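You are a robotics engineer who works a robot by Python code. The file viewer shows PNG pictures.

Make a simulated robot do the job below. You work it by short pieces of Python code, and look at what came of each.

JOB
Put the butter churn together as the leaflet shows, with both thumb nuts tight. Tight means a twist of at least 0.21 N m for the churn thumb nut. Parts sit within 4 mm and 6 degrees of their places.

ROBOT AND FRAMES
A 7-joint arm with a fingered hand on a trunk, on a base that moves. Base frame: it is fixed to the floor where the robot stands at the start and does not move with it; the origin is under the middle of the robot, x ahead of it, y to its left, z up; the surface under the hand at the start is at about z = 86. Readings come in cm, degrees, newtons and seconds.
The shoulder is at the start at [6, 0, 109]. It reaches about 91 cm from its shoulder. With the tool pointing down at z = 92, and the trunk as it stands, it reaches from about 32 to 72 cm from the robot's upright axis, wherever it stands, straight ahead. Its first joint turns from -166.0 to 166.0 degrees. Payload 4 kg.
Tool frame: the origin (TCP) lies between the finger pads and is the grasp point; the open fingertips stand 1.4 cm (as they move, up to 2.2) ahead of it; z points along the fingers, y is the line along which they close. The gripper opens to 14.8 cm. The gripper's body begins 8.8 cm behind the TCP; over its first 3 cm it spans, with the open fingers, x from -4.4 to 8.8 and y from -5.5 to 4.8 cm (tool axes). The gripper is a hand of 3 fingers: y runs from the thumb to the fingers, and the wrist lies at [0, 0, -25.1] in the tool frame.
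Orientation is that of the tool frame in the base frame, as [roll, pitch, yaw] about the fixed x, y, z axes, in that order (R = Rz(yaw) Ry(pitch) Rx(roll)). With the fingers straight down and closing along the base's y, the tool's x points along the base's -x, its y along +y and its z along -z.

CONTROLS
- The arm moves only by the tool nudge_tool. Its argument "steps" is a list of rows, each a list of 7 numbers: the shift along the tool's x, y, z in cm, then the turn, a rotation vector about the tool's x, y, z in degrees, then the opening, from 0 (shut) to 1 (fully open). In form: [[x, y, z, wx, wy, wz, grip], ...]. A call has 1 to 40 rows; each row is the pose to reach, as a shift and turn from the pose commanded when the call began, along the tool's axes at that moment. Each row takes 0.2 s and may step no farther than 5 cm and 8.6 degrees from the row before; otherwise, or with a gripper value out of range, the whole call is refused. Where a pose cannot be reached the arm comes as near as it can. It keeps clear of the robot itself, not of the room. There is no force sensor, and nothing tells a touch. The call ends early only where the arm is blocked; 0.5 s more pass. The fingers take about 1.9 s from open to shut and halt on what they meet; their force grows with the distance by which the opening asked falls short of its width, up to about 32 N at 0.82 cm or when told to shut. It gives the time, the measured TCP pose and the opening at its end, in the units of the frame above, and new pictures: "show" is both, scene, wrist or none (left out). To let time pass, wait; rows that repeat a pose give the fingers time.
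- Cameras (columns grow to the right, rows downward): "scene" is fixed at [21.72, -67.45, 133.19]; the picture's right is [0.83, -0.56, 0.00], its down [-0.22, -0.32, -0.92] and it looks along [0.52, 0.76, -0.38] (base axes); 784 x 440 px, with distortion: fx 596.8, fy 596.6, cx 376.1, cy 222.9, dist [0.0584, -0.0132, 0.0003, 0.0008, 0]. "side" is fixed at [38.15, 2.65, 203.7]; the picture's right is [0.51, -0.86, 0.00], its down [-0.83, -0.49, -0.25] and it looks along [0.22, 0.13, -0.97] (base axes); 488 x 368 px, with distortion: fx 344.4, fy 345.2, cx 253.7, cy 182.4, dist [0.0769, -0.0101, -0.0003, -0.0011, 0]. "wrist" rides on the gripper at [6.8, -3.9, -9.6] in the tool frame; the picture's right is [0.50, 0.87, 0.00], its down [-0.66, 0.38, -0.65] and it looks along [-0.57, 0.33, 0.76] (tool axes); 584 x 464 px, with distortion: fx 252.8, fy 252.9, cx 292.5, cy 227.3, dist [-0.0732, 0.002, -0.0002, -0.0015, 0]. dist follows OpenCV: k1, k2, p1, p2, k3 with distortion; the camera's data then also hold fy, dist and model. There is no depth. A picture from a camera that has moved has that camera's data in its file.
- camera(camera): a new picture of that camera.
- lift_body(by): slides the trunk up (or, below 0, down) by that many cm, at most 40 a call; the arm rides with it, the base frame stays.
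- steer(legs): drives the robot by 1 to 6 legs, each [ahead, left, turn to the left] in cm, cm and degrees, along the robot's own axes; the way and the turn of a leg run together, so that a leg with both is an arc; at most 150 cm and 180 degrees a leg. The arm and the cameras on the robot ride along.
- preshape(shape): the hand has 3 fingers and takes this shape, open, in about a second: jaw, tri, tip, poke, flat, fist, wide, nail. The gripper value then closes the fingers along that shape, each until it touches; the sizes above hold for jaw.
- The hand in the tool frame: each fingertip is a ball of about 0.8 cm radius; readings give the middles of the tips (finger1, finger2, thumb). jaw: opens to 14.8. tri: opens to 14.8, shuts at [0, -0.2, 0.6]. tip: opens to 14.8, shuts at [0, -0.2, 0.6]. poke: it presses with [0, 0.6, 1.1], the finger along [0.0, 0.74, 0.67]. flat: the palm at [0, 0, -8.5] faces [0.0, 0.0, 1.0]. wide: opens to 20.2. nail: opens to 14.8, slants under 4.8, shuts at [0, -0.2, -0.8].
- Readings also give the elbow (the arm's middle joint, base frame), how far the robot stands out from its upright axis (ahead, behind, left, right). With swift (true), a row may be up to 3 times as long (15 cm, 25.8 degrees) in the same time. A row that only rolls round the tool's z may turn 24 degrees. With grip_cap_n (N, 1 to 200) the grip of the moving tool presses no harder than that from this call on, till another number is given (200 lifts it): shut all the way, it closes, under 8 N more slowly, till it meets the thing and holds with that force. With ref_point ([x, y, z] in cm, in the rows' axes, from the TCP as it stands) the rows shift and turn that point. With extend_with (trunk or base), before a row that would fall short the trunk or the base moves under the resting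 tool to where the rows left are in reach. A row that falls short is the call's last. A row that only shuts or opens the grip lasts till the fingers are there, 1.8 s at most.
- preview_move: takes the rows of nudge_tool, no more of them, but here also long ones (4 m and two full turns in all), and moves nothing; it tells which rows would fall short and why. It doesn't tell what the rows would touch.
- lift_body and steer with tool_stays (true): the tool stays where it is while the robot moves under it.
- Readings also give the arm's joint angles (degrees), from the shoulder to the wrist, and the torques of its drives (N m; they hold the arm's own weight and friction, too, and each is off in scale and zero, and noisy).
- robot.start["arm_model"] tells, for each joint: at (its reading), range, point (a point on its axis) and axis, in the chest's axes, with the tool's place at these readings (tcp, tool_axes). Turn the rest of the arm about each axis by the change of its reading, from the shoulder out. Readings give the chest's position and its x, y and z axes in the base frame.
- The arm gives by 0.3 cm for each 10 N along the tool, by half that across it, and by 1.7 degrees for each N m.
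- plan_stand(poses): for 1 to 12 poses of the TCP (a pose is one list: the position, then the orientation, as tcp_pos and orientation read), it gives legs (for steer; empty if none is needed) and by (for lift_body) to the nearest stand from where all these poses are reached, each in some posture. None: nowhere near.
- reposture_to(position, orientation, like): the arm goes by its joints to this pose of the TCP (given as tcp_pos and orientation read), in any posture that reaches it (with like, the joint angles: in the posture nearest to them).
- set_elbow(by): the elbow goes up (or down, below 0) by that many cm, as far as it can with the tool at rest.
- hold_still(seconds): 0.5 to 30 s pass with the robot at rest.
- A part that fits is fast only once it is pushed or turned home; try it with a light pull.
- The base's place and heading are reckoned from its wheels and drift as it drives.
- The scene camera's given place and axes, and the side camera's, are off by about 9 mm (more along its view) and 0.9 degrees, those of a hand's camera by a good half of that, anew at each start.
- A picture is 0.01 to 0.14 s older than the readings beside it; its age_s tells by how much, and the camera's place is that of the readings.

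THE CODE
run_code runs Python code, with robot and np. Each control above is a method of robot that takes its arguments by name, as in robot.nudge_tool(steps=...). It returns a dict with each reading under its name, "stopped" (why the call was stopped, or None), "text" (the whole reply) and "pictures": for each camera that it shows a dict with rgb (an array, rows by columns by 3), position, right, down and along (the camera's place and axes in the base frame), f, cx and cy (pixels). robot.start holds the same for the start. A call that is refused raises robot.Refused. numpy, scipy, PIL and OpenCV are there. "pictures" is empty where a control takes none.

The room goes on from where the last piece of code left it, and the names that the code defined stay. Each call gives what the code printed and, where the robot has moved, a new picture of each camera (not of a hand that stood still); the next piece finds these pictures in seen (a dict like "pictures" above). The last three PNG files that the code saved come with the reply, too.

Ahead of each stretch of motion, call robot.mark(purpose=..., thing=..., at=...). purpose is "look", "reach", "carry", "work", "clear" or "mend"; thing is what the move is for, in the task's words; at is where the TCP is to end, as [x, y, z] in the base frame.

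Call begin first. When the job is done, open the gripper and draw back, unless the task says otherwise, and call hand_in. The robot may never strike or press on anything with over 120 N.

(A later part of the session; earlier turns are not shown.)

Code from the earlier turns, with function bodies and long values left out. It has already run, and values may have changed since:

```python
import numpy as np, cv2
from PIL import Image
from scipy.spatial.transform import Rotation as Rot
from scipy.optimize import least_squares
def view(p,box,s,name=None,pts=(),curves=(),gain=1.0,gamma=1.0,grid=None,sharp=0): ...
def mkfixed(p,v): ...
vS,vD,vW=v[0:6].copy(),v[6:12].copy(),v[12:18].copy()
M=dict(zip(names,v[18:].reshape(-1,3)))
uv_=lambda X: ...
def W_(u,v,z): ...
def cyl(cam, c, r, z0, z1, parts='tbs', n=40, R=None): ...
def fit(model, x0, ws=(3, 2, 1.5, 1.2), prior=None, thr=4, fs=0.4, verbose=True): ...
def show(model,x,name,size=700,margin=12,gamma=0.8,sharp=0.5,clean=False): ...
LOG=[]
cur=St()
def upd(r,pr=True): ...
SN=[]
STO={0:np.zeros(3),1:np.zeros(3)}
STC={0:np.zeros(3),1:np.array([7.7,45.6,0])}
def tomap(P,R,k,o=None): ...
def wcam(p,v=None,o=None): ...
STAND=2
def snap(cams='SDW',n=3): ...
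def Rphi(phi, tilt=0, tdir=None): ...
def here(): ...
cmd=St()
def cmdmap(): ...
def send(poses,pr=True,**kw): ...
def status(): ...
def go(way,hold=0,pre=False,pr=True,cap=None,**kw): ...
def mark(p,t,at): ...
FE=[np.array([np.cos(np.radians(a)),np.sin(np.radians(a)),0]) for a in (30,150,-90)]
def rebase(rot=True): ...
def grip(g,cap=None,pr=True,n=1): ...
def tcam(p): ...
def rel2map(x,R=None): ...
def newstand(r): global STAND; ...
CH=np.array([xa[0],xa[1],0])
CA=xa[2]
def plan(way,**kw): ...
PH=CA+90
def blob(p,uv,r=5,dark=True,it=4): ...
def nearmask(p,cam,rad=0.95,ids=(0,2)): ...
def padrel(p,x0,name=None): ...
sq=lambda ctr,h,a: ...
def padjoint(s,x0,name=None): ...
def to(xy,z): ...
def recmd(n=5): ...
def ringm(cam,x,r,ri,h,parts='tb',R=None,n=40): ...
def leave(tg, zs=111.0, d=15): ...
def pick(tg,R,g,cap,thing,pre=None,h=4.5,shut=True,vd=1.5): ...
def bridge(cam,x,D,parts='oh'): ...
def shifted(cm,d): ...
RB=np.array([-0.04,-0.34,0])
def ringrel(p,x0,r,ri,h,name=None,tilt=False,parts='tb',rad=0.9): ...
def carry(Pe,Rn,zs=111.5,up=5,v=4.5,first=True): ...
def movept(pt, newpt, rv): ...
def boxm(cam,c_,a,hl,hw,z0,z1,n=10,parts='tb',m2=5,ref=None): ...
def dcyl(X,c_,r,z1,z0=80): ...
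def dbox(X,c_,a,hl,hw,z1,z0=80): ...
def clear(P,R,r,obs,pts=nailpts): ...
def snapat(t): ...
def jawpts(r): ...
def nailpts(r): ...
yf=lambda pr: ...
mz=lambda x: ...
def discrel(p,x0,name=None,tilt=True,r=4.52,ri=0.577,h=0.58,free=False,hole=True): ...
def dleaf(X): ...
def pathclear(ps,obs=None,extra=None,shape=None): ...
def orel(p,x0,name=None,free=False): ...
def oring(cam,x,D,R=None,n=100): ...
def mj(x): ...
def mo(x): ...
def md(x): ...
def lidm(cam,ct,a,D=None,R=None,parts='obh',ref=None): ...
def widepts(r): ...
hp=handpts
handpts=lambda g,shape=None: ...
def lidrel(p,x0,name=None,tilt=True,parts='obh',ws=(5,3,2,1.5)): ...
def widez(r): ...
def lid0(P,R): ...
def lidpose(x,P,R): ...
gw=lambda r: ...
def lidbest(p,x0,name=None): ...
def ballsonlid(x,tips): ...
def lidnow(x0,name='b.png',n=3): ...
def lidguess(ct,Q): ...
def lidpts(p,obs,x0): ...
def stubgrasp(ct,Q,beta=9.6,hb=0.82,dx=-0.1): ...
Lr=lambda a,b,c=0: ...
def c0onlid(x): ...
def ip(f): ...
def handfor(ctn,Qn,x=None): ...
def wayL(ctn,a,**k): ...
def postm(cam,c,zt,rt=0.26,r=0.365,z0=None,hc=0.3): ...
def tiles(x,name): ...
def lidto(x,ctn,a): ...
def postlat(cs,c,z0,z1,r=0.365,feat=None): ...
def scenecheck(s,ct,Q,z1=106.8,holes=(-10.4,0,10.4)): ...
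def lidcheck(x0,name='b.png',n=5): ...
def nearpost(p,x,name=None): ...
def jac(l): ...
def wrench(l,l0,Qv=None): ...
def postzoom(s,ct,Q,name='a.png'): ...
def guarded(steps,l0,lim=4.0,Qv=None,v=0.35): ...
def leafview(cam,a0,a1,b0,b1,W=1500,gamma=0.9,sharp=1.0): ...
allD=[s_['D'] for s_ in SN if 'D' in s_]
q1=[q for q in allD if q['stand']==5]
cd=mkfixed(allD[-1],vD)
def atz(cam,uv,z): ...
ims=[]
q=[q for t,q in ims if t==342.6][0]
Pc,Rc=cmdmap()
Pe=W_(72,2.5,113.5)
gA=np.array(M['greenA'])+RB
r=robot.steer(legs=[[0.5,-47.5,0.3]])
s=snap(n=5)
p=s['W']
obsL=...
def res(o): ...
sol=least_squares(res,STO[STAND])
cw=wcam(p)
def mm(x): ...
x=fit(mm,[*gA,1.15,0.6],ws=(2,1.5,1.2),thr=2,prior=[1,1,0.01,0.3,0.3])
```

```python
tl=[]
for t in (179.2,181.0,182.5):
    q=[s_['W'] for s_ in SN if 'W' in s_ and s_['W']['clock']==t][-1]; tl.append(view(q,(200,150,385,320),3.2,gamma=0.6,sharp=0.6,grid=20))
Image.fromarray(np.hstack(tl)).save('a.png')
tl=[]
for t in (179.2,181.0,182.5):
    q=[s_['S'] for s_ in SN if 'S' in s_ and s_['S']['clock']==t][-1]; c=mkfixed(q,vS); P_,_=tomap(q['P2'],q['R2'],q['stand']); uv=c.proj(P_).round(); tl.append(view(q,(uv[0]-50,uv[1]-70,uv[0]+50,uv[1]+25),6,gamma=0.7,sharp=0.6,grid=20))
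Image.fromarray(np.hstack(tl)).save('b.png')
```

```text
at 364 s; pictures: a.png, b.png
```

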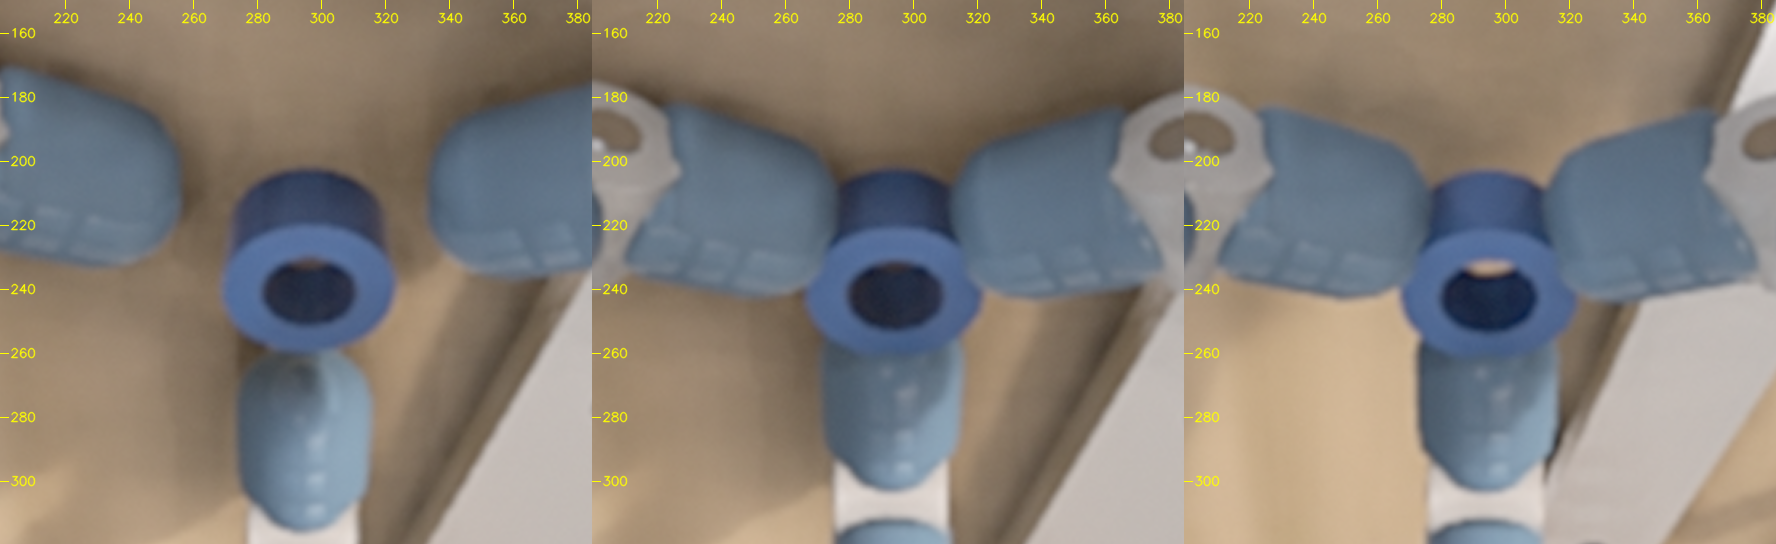

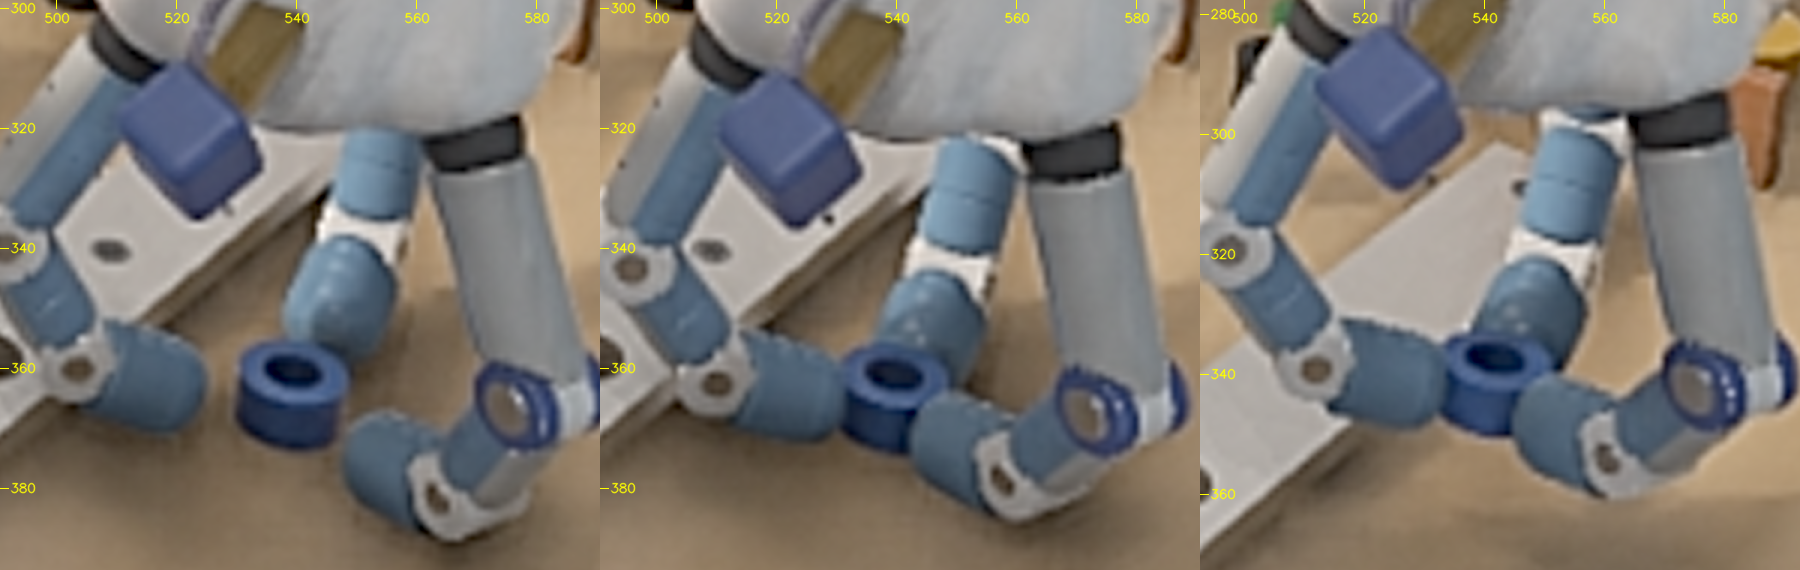

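```python
gA=np.array([85.99,-9.128,87.2]); ZB=86.78
tg=np.array([gA[0],gA[1],ZB+0.1]); mark('reach','green washer',tg)
Pc,Rc=cmdmap(); Rw=Rphi(PH)
go([dict(P=np.array([gA[0]-0.5,gA[1]-1.5,97.5]),R=Rw,g=0.22,b=5),dict(P=tg+[0,0,3.0])],v=4.0,acc=1.0)
def flatring(p,c0,ztop,r,ri,h,name=None,parts='tb',fixr=False,rad=0.9,feat=None):
    cw=wcam(p); nearmask(p,tcam(p),rad)
    def mm(x): return [(c,k)+((feat,) if feat else ()) for c,k in ringm(cw,[x[0],x[1],ztop],x[2],x[3],h,parts)]
    x=fit(mm,[c0[0],c0[1],r,ri],ws=(6,4,2.5,1.5),thr=3,prior=[1,1]+([0.005,0.005] if fixr else [0.1,0.1]))
    if name: show(mm,x,name,600,margin=20,clean=True)
    return x
s=snap(n=5); x=flatring(s['W'],gA,87.2,1.1,0.57,0.42,'a.png'); print(here()[0],x[:2]-here()[0][:2])
```

```text
t 367.6 map [86.02 -9.04 89.84] phi 26.6 meas-cmd [ 0.03  0.09 -0.04] [ 0.1  -0.01 -0.11] w 3.16 g 0.220 
  q [12.8, 44.1, 1.2, 92.8, -1.0, 43.1, -81.2] tq [-0.11, -16.86, 0.19, -5.2, -0.01, -0.1, -0.04] chest z 114.42 
  tips [[2.11, 1.16, -0.77], [-2.11, 1.22, -0.89], [0.03, -2.45, -0.75]]
fit [85.86  -9.062  1.066  0.593] sd [0.006 0.005 0.004 0.008] med 0.19 n 78 / 80
[85.962 -9.081 89.771] [-0.101  0.019]
at 368 s; pictures: scene, wrist, side, a.png
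```

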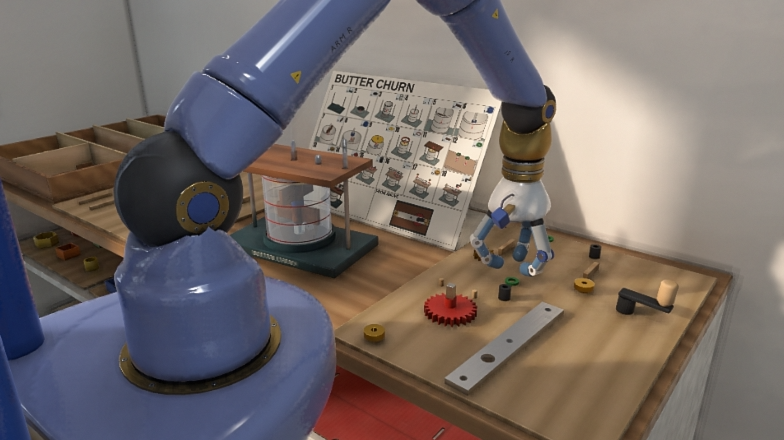

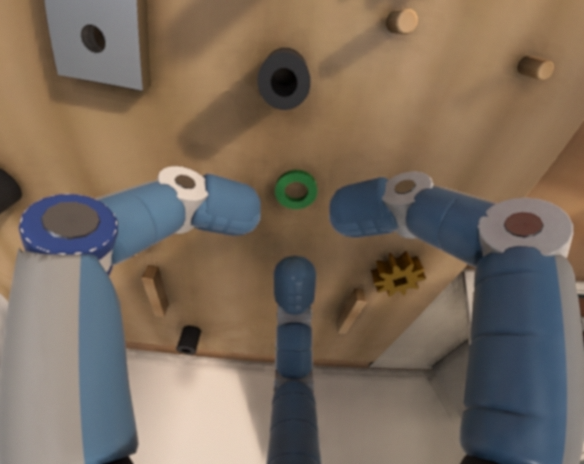

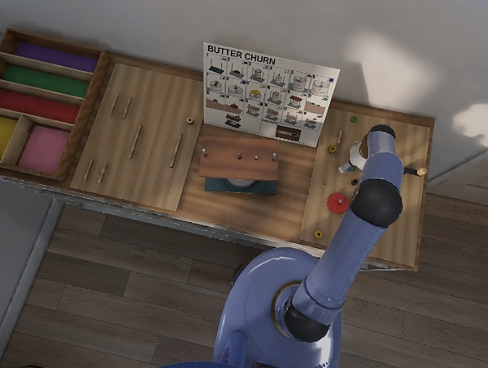

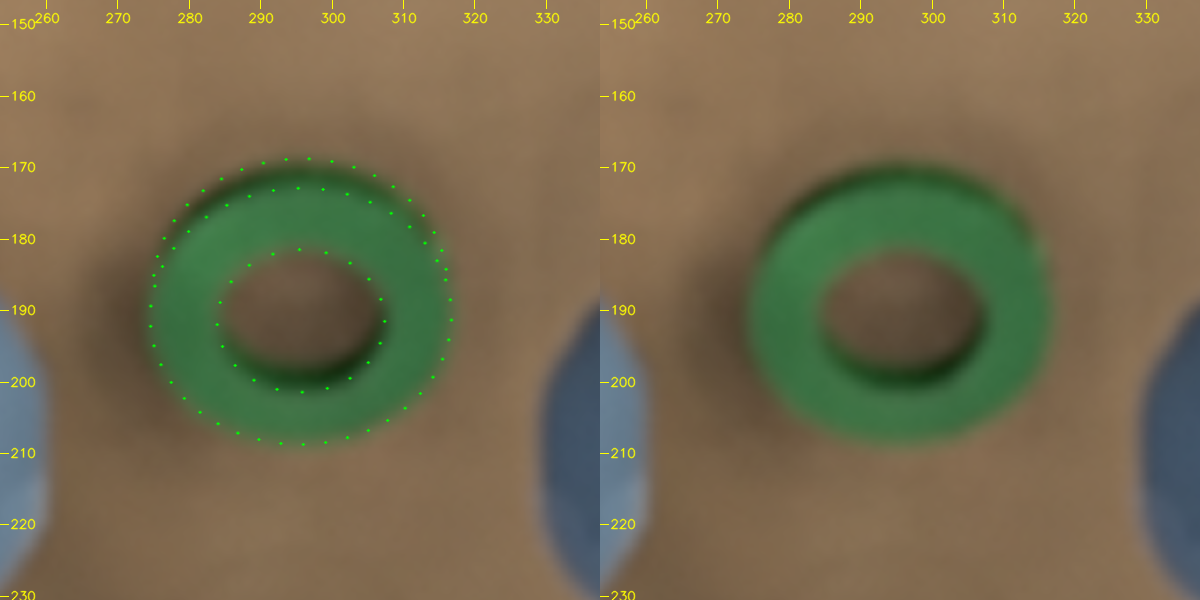

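```python
P,R=here(); Pc,Rc=cmdmap(); l1=LOG[-1]
zc=Pc[2]-(P[2]+cur.P[2])/2
tg=np.array([Pc[0]+x[0]-P[0],Pc[1]+x[1]-P[1],86.86+zc]); mark('reach','green washer',tg)
go([dict(P=tg+[0,0,1.0],b=0.4),dict(P=tg,v=0.45)],v=1.3,acc=0.7); print(*wrench(LOG[-1],l1))
s=snap('SW',3); x2=flatring(s['W'],x,87.2,1.066,0.593,0.42,'a.png'); print(here()[0],x2[:2]-here()[0][:2])
```

```text
t 369.2 map [85.87 -9.13 86.85] phi 26.6 meas-cmd [-0.02 -0.02 -0.08] [ 0.1  -0.01 -0.11] w 3.18 g 0.220 
  q [12.9, 47.3, 1.3, 93.1, -1.2, 39.6, -81.1] tq [-0.11, -17.19, 0.36, -4.96, -0.02, -0.07, -0.05] chest z 114.42 
  tips [[2.11, 1.16, -0.77], [-2.11, 1.22, -0.89], [0.0, -2.41, -0.76]]
[ 0.8 -0.1 -0.4] [ 0.01  0.15 -0.01]
fit [85.827 -9.032  1.066  0.59 ] sd [0.006 0.005 0.005 0.006] med 0.26 n 80 / 80
[85.809 -9.13  86.84 ] [0.018 0.098]
at 369 s; pictures: scene, wrist, side, a.png
```

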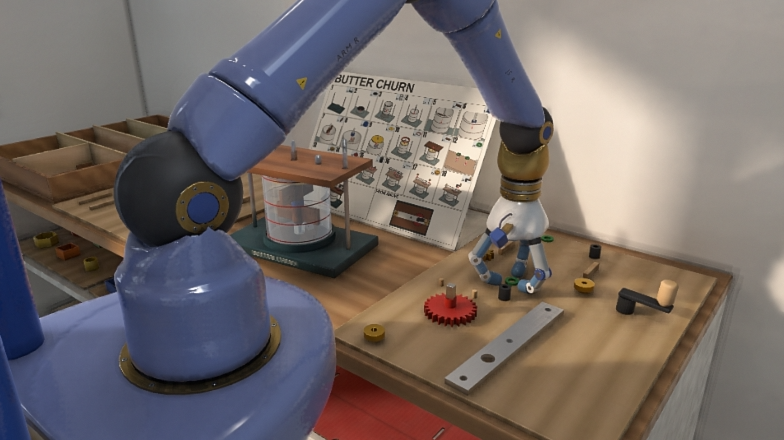

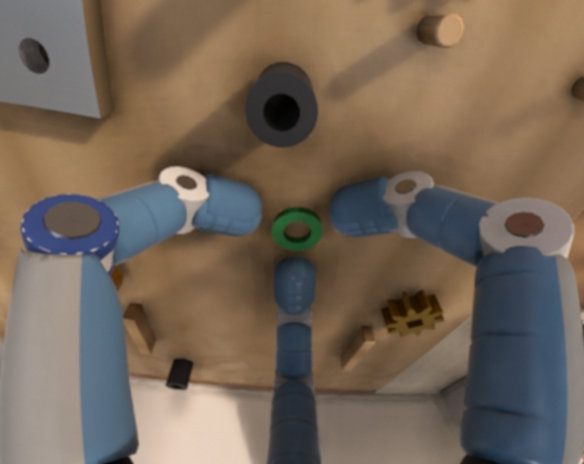

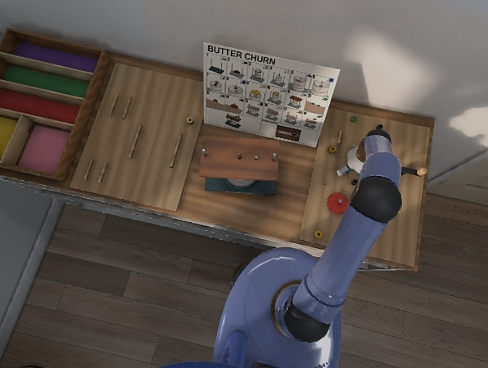

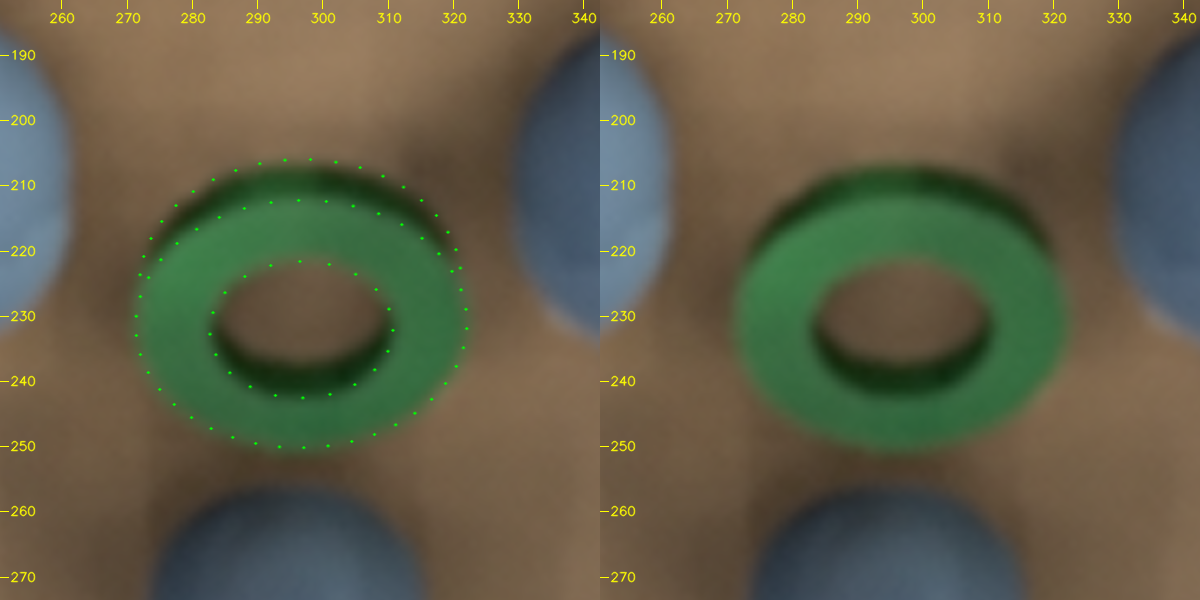

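```python
l1=LOG[-1]; Pc,Rc=cmdmap(); Pc=Pc+[0.01,0.08,0]
for k in range(4):
    Pc=Pc-[0,0,0.13]; send([(Pc,Rc,cmd.g)],pr=False); F,_=wrench(LOG[-1],l1); print('z %.2f'%cur.P[2],'cmd %.2f'%Pc[2],F,np.array(cur.r['fingertips'])[:,2])
    if F[2]>2.0: break
grip(0,cap=5); print(*wrench(LOG[-1],l1))
s=snap('SW',3); view(s['W'],(230,170,360,290),7,'a.png',gamma=0.7,sharp=0.5,grid=10);
```

```text
z 86.87 cmd 86.80 [-0.   0.   1.3] [-0.77 -0.89 -0.76]
z 86.85 cmd 86.67 [ 0.8 -0.8  2.7] [-0.77 -0.89 -0.76]
t 370.7 map [86.01 -9.01 86.66] phi 26.6 meas-cmd [ 0.11  0.02 -0.01] [ 0.09 -0.11 -0.11] w 2.27 g 0.000 
  q [12.7, 47.6, 1.3, 92.9, -1.2, 39.5, -80.9] tq [-0.51, -14.47, 0.34, -4.22, 0.03, -0.07, -0.02] chest z 114.42 
  tips [[1.55, 0.9, -0.94], [-1.61, 0.85, -0.82], [0.0, -1.78, -0.9]]
[-0.9 -0.5  4.9] [ 0.1  -0.21  0.03]
at 371 s; pictures: scene, wrist, side, a.png
```

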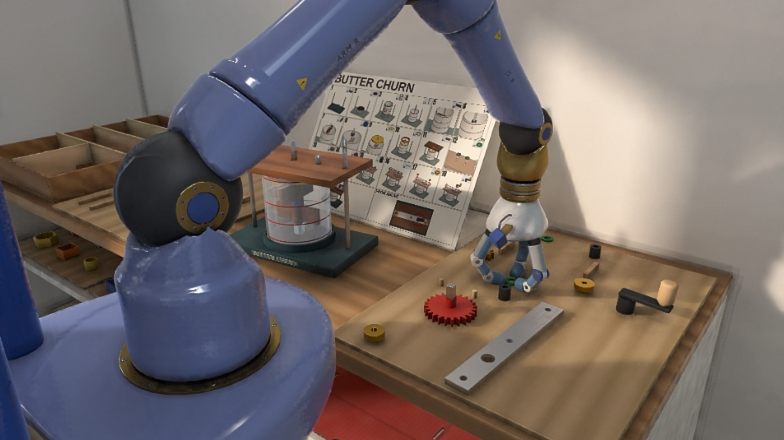

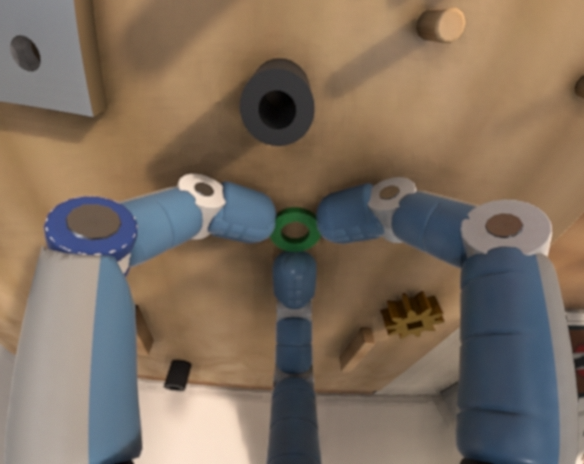

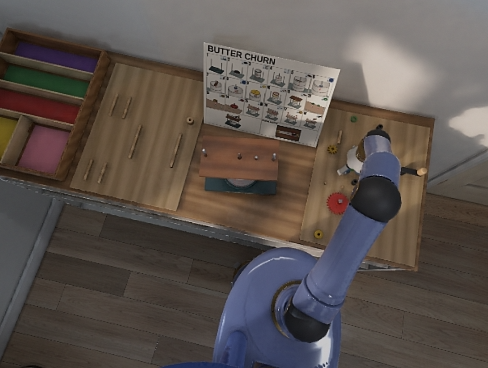

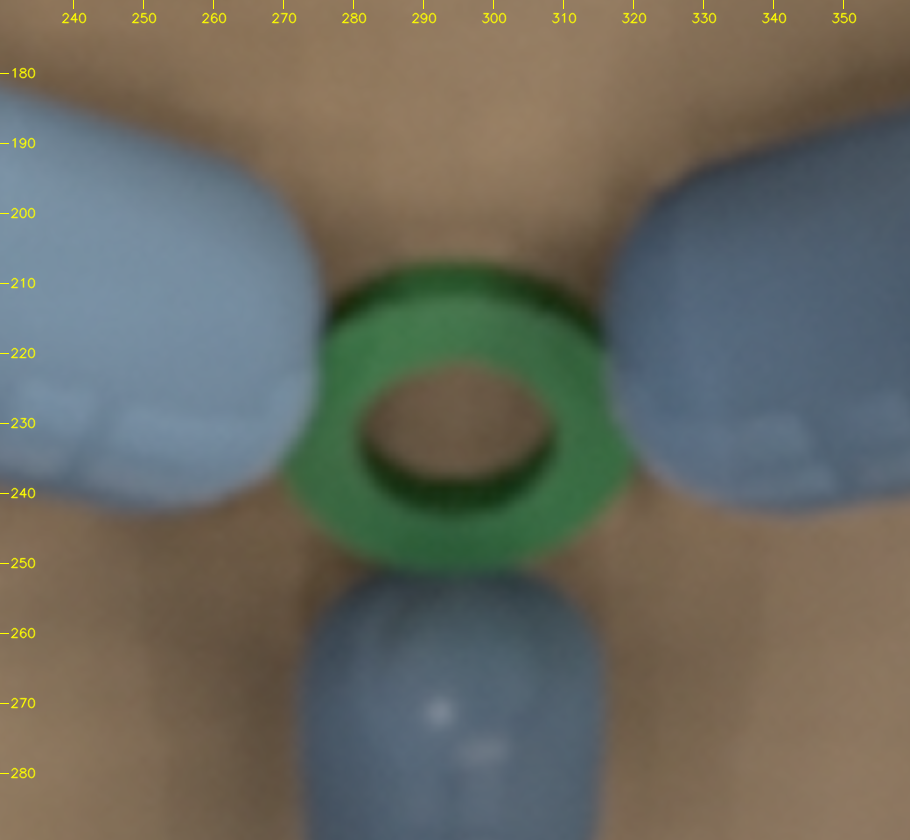

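```python
upd(robot.hold_still(seconds=0.8),False); status()
s=snap('W',2); a=view(s['W'],(230,170,360,290),6,gamma=0.7,sharp=0.5,grid=10)
Pc,Rc=cmdmap(); mark('carry','green washer',Pc+[0,0,2.8])
send([(Pc+[0,0,z],Rc,0.0) for z in (0.4,1.2,2.0,2.8)],grip_cap_n=5)
s=snap('SW',3); b=view(s['W'],(230,170,360,290),6,gamma=0.7,sharp=0.5,grid=10); Image.fromarray(np.hstack([a,b])).save('a.png')
```

```text
t 371.5 map [85.98 -9.03 86.66] phi 26.6 meas-cmd [ 0.08 -0.   -0.01] [ 0.1  -0.01 -0.11] w 1.81 g 0.000 
  q [12.8, 47.5, 1.3, 93.0, -1.2, 39.4, -81.0] tq [-0.08, -15.72, 0.06, -4.19, -0.06, 0.11, -0.02] chest z 114.42 
  tips [[1.3, 0.83, -0.89], [-1.41, 0.84, -0.92], [0.02, -1.73, -0.84]]
t 372.7 map [85.91 -9.09 89.56] phi 26.6 meas-cmd [ 0.01 -0.06  0.09] [ 0.1  -0.01 -0.11] w 1.74 g 0.000 
  q [12.9, 44.2, 1.5, 93.4, -1.3, 42.4, -80.8] tq [-0.25, -15.81, 0.24, -5.57, 0.03, 0.06, -0.04] chest z 114.42 
  tips [[1.3, 0.83, -0.89], [-1.41, 0.82, -0.82], [0.02, -1.73, -0.84]]
at 373 s; pictures: scene, wrist, side, a.png
```

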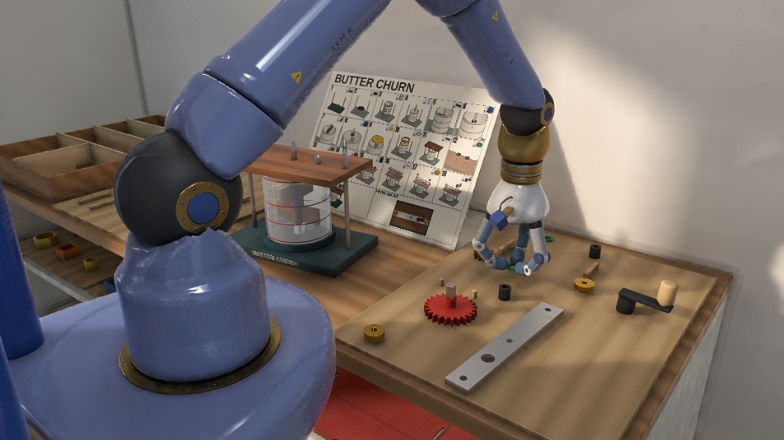

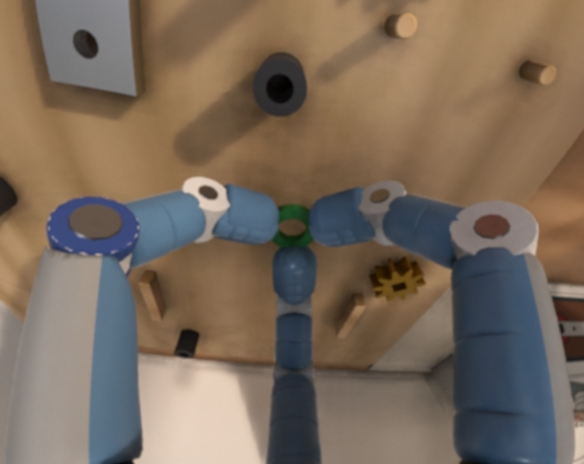

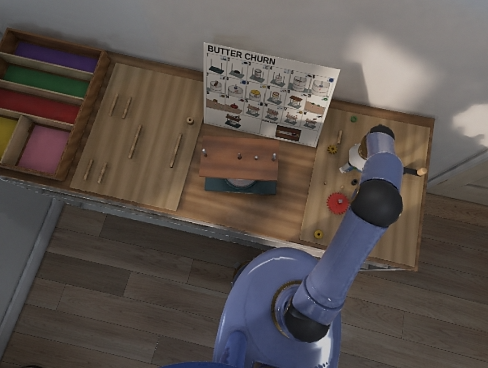

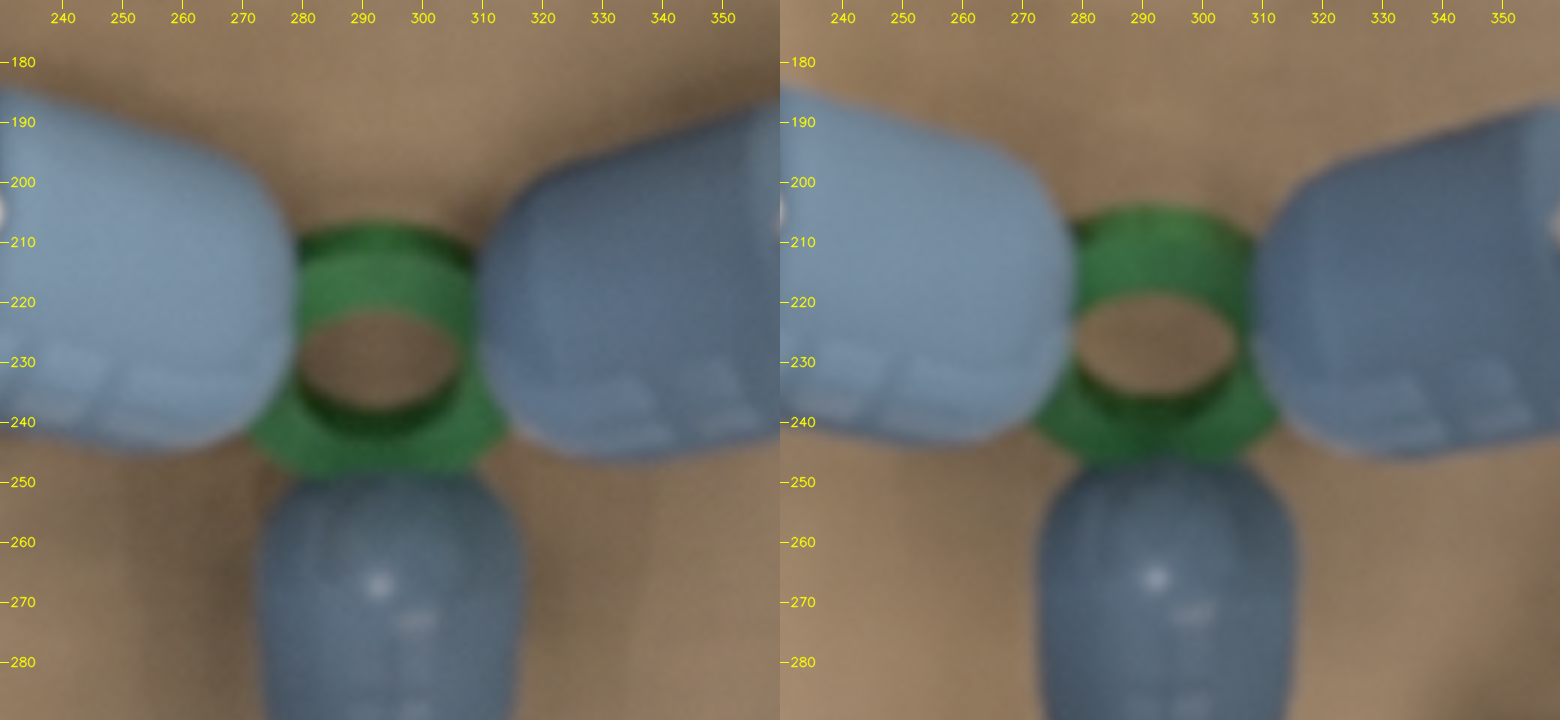

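```python
Pc,Rc=cmdmap(); Pe=np.array([CH[0],CH[1],109.8]); mark('carry','green washer',[CH[0],CH[1],103.0])
def carry2(Pe,Rn,up=4,zs=111.3,v=4.2,acc=0.9,d=19):
    Pc,Rc=cmdmap(); Pe=np.array(Pe,float); e=Pc[:2]-CH[:2]; e/=np.linalg.norm(e)
    way=[dict(P=Pc+[0,0,up],b=up*0.7),dict(P=np.array([*(CH[:2]+e*d),zs]),R=Rn,b=7),dict(P=np.array([*(Pe[:2]+e*2.5),zs]),b=2.5),dict(P=Pe)]
    ps=plan(way,v=v,acc=acc); return ps
ps=carry2(Pe,Rw); print(len(ps),pathclear(ps,shape='nail') if False else '')
handpts=hp; print(pathclear(ps,shape='nail'))
```

```text
16 
{'postL': (6.71, 15), 'postR': (3.19, 10), 'shaft': (3.42, 15), 'jar': (7.7, 15), 'leaf': (10.81, 4), 'wall': (17.97, 0)}
at 373 s; pictures: none, as the robot has not moved
```

```python
send(ps)
s=snap(n=6); p=s['W']; P,R=here()
ZL=102.87
def lidmap(p,name=None,extra=None,parts='o'):
    cw=wcam(p); nearmask(p,tcam(p),1.0); cw.p.pop('g',None)
    P,R=tomap(p['P2'],p['R2'],p['stand']); mk=p['mask'].astype(np.uint8)
    if extra is not None:
        for H in extra: cv2.fillConvexPoly(mk,cv2.convexHull(cw.proj(H).round().astype(np.int32)),1)
    p['mask']=mk>0
    def mm(x): return lidm(cw,[x[0],x[1],x[2]],x[3],parts=parts,ref=[CH[0],CH[1],ZL,CA+180])
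    x=fit(mm,[CH[0],CH[1],ZL,CA+180],ws=(8,5,3,2,1.5),thr=3,prior=[1,1,0.3,2])
    if name: show(mm,x,name,1000,margin=5)
    return x
xm=lidmap(p,'a.png'); print(P,xm[:2]-CH[:2],xm[3]-180-CA)
view(p,(240,110,350,270),6,'b.png',gamma=0.7,sharp=0.5,grid=10);
```

```text
t 376.5 map [ 65.46  24.23 109.79] phi 26.6 meas-cmd [ 0.18  0.14 -0.01] [-0.    0.   -0.11] w 1.65 g 0.000 
  q [-26.7, 23.5, 10.7, 89.3, -4.5, 67.5, -31.7] tq [0.13, -13.68, 0.74, -6.3, 0.09, -0.09, -0.06] chest z 114.44 
  tips [[1.33, 0.7, -0.79], [-1.31, 0.77, -0.9], [-0.06, -1.69, -0.75]]
fit [ 65.064  24.148 102.927 116.456] sd [0.005 0.007 0.009 0.049] med 0.18 n 82 / 148
[ 65.337  24.246 109.838] [-0.212  0.062] -0.2221724441461035
at 376 s; pictures: scene, wrist, side, a.png, b.png
```

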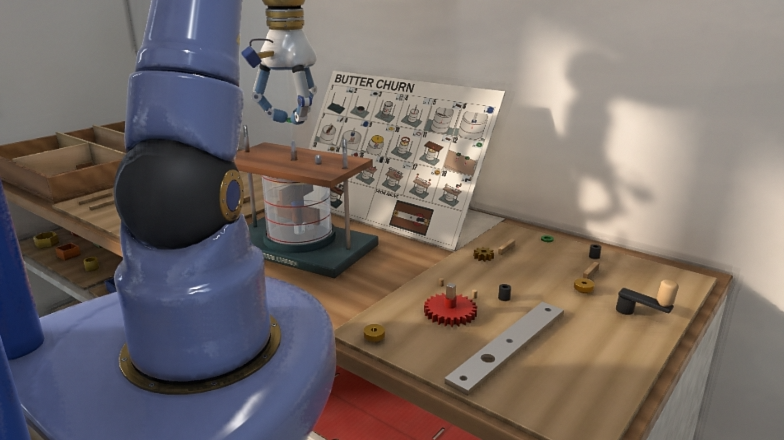

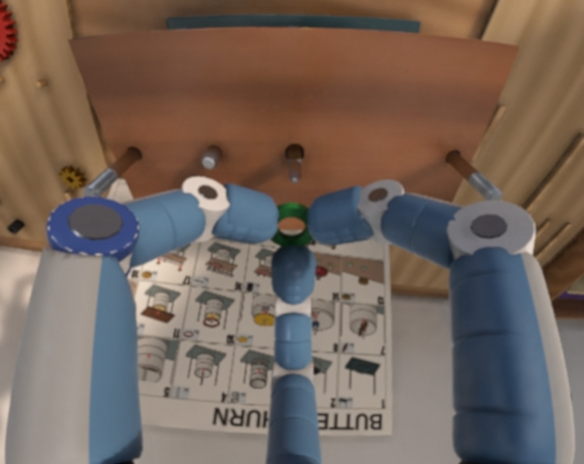

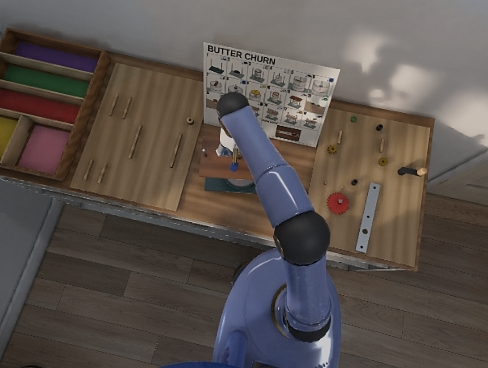

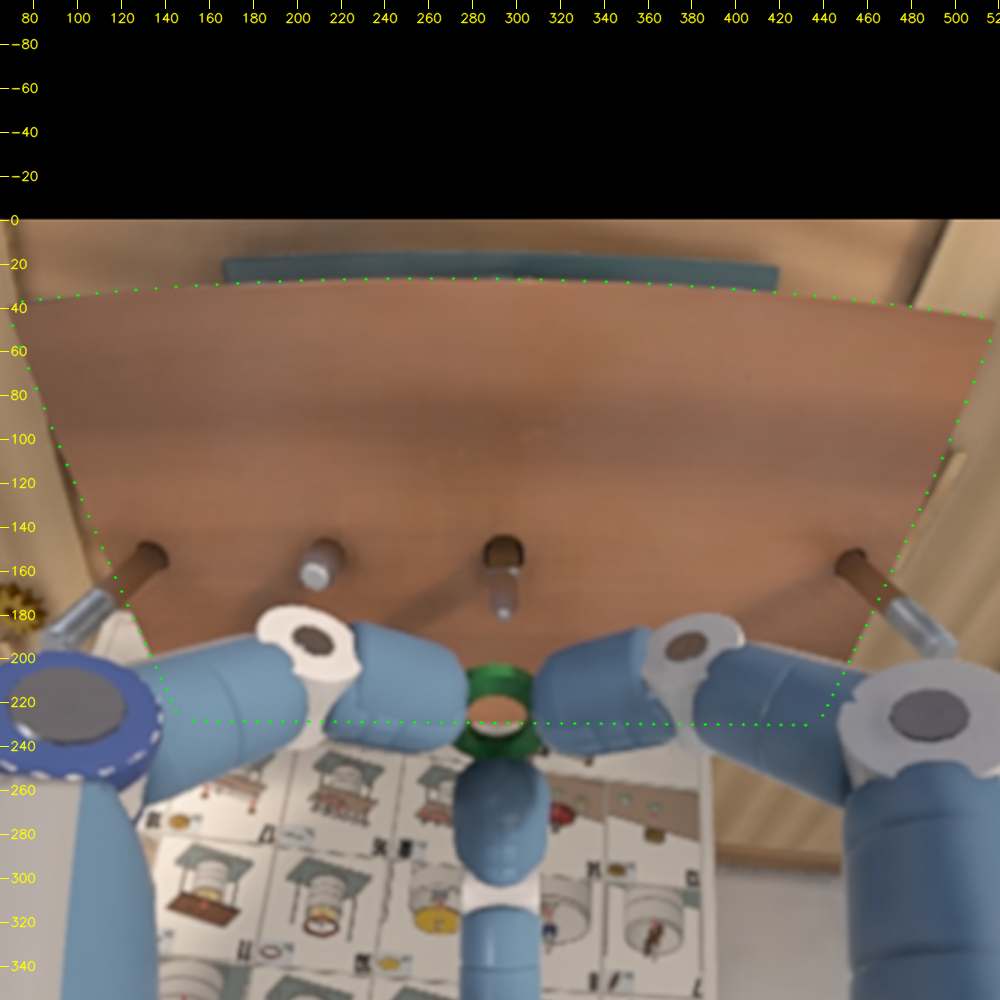

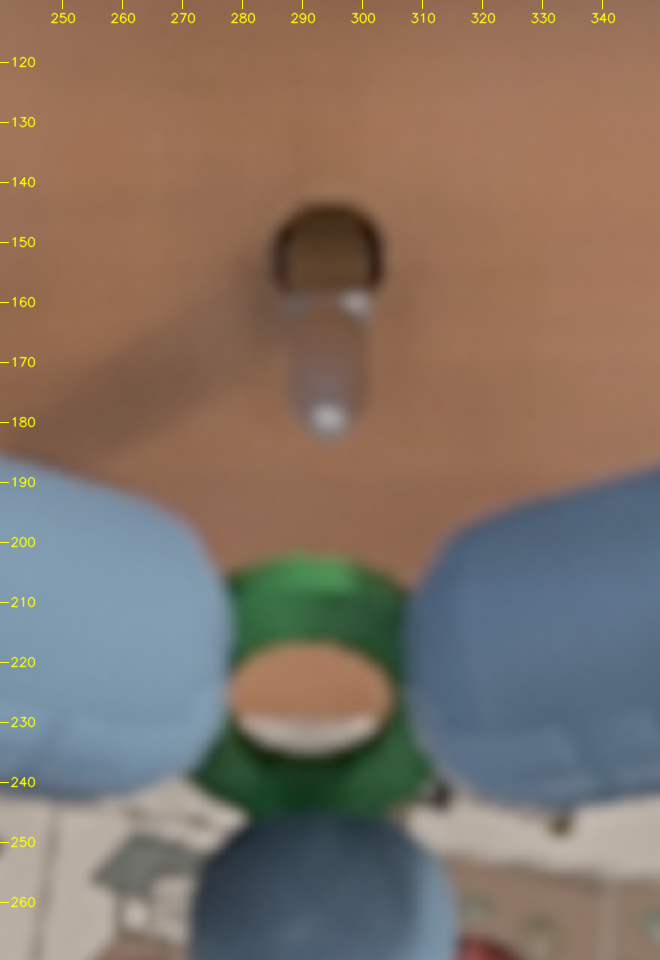

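```python
def heldring(p,x0,r,ri,h,name=None,tilt=True,rad=0.8,outer='b',pr=(1,1,0.3,6,6)):
    cam=tcam(p); nearmask(p,cam,rad)
    def mm(x):
        R=Rot.from_rotvec(np.radians([x[3],x[4],0])).as_matrix(); c=np.array(x[:3])
        return [(cam,k) for k in cyl(cam,c,ri,-h,0,'FB',40,R)+cyl(cam,c,r,-h,0,outer,40,R)]
    x=fit(mm,x0,ws=(4,3,2,1.5),thr=3,prior=list(pr) if tilt else list(pr[:3])+[0.01,0.01])
    if name: show(mm,x,name,600,margin=15,clean=True)
    return x
xw=heldring(p,[0,0,0.25,0,0],1.066,0.593,0.36,'a.png')
cw=wcam(p); uvt=blob(p,(294.3,179),r=3.5,dark=False); print(uvt,[atz(cw,uvt,z)[:2]-xm[:2] for z in (106.2,106.3,106.4)])
Wc=P+rel2map(xw[:3],R); print('washer top centre',Wc,'to lid centre',xm[:2]-Wc[:2])
```

```text
fit [-0.015 -0.172  0.206  0.852 -6.245] sd [0.064 0.007 0.081 0.902 0.929] med 0.16 n 49 / 60
[294.343 179.375] [array([0.118, 0.024]), array([ 0.067, -0.003]), array([ 0.016, -0.03 ])]
washer top centre [ 65.4    24.085 110.044] to lid centre [-0.336  0.063]
at 376 s; pictures: a.png
```

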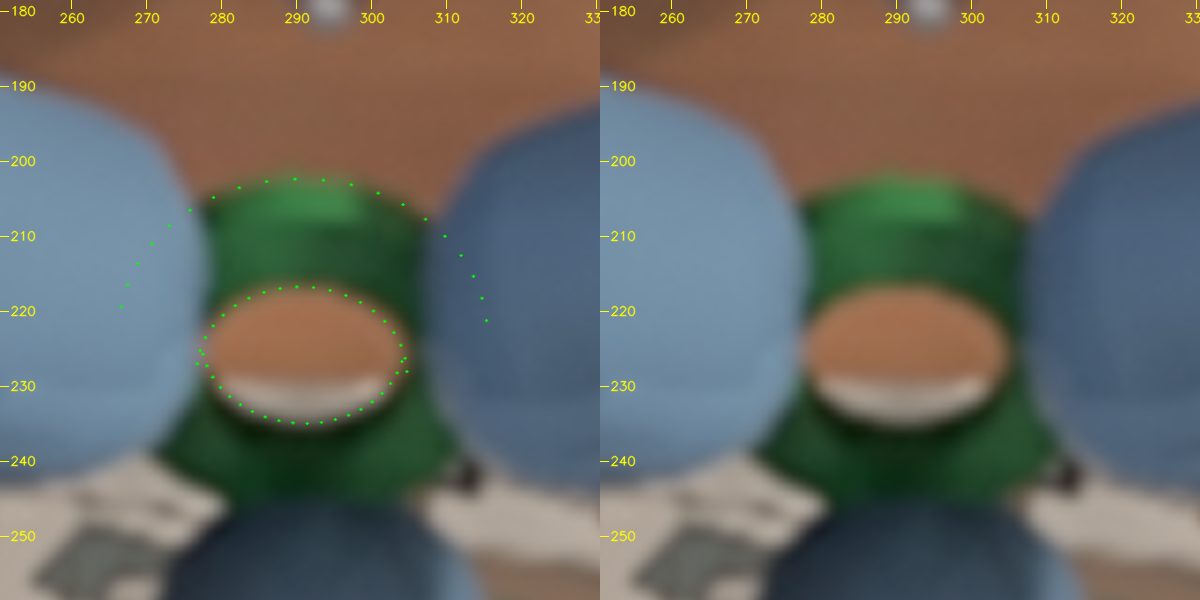

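```python
d=np.array([*(xm[:2]+[0.03,0]-Wc[:2]),0]); Pc,Rc=cmdmap()
zc=Pc[2]-P[2]; dzl=xm[2]-ZL
tg=Pc+d; tg[2]=104.38+dzl+0.55+0.15+zc
mark('carry','green washer',tg)
go([dict(P=np.array([tg[0],tg[1],107.6]),b=0.8),dict(P=tg,v=0.9)],v=1.5,acc=0.6)
s=snap('SW',5); p=s['W']; P,R=here(); xw=heldring(p,xw,1.066,0.593,0.36,None); xm=lidmap(p); Wc=P+rel2map(xw[:3],R); print('washer',Wc,'to lid centre',xm[:2]-Wc[:2])
cw=wcam(p); view(p,(250,170,340,260),9,'a.png',gamma=0.6,sharp=0.5,grid=10,curves=[cw.proj(sq([xm[0],xm[1],xm[2]+1.51],0.36,CA))]);
```

```text
t 378.0 map [ 65.01  24.29 105.13] phi 26.6 meas-cmd [0.04 0.14 0.03] [-0.    0.   -0.11] w 1.65 g 0.000 
  q [-27.1, 26.1, 10.6, 94.1, -5.2, 60.2, -30.8] tq [0.14, -13.08, 0.65, -6.06, 0.0, -0.08, -0.06] chest z 114.39 
  tips [[1.33, 0.7, -0.79], [-1.31, 0.77, -0.9], [-0.06, -1.69, -0.75]]
fit [-0.442 -0.188  0.756 -1.652 -4.14 ] sd [0.104 0.01  0.134 1.5   1.692] med 0.23 n 36 / 60
fit [ 65.11   23.993 102.838 116.268] sd [0.005 0.008 0.007 0.042] med 0.25 n 91 / 148
washer [ 64.776  23.859 105.866] to lid centre [0.334 0.134]
at 378 s; pictures: scene, wrist, side, a.png
```

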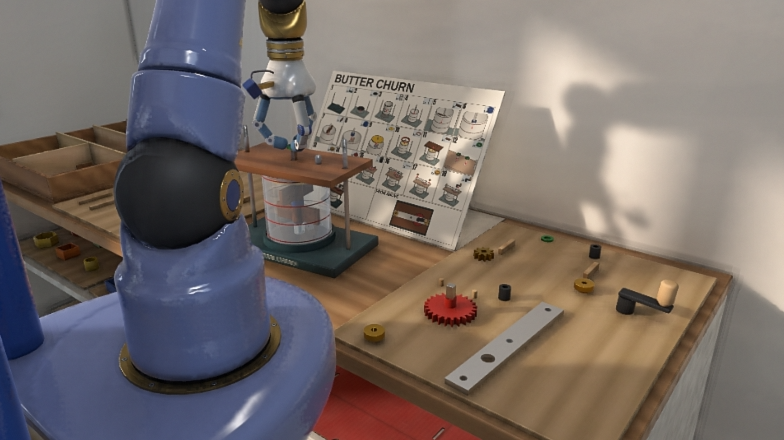

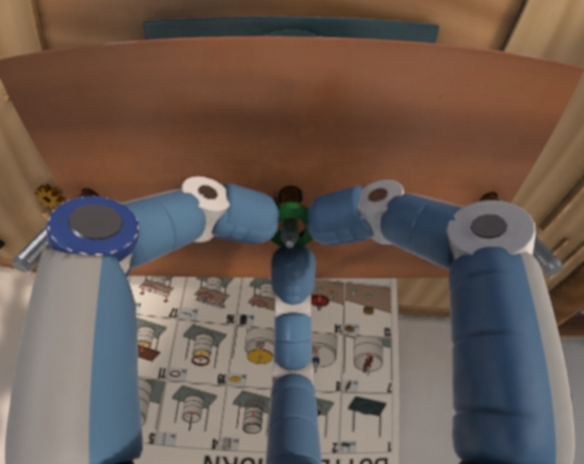

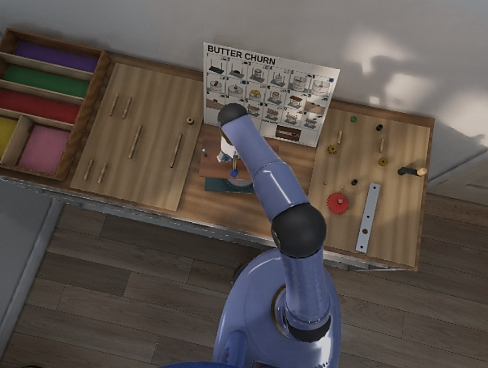

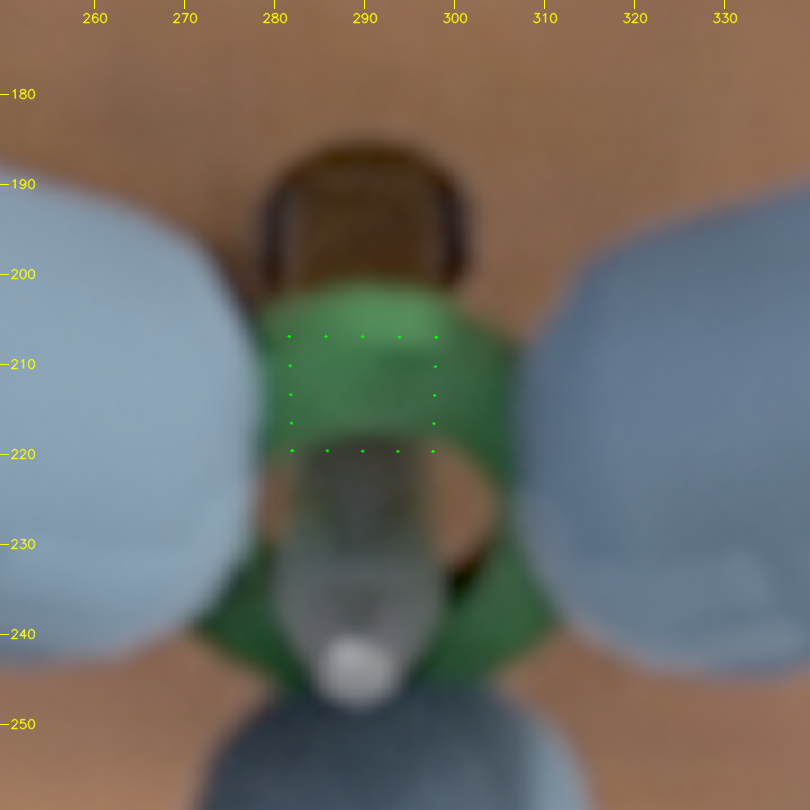

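```python
xw=np.array([-0.015,-0.172,0.206,0.85,-6.2]); Wc=P+rel2map(xw[:3],R); print(Wc,xm[:2]-Wc[:2])
l1=LOG[-1]; Pc,Rc=cmdmap(); d=np.array([*(xm[:2]-Wc[:2]),0]); d=np.clip(d,-0.08,0.08)
tg=Pc+d; tg[2]=Pc[2]-(P[2]-xm[2]-0.2)
go([dict(P=Pc+d-[0,0,0.3],b=0.1),dict(P=tg)],v=0.6,acc=0.4); print(*wrench(LOG[-1],l1))
s=snap('SW',4); p=s['W']; P,R=here(); xm=lidmap(p); print(P[2]-xm[2])
a=view(p,(250,170,340,280),7,gamma=0.6,sharp=0.5,grid=10); b=view(s['S'],(270,130,325,180),15.4,gamma=0.7,sharp=0.6,grid=10); Image.fromarray(np.hstack([a,b[:770]])).save('a.png')
```

```text
[ 65.15   24.066 105.316] [-0.04  -0.073]
t 379.2 map [ 65.    24.1  103.09] phi 26.6 meas-cmd [0.07 0.02 0.06] [-0.    0.   -0.11] w 1.65 g 0.000 
  q [-27.0, 27.4, 10.4, 96.2, -5.6, 56.9, -30.6] tq [-0.24, -13.36, 0.78, -5.99, -0.02, 0.0, 0.02] chest z 114.39 
  tips [[1.33, 0.7, -0.79], [-1.31, 0.77, -0.9], [-0.06, -1.69, -0.75]]
[ 0.8 -0.  -0.4] [0.11 0.21 0.08]
fit [ 65.008  23.891 102.936 116.58 ] sd [0.007 0.015 0.007 0.031] med 0.13 n 77 / 148
0.13002542936928307
at 379 s; pictures: scene, wrist, side, a.png
```

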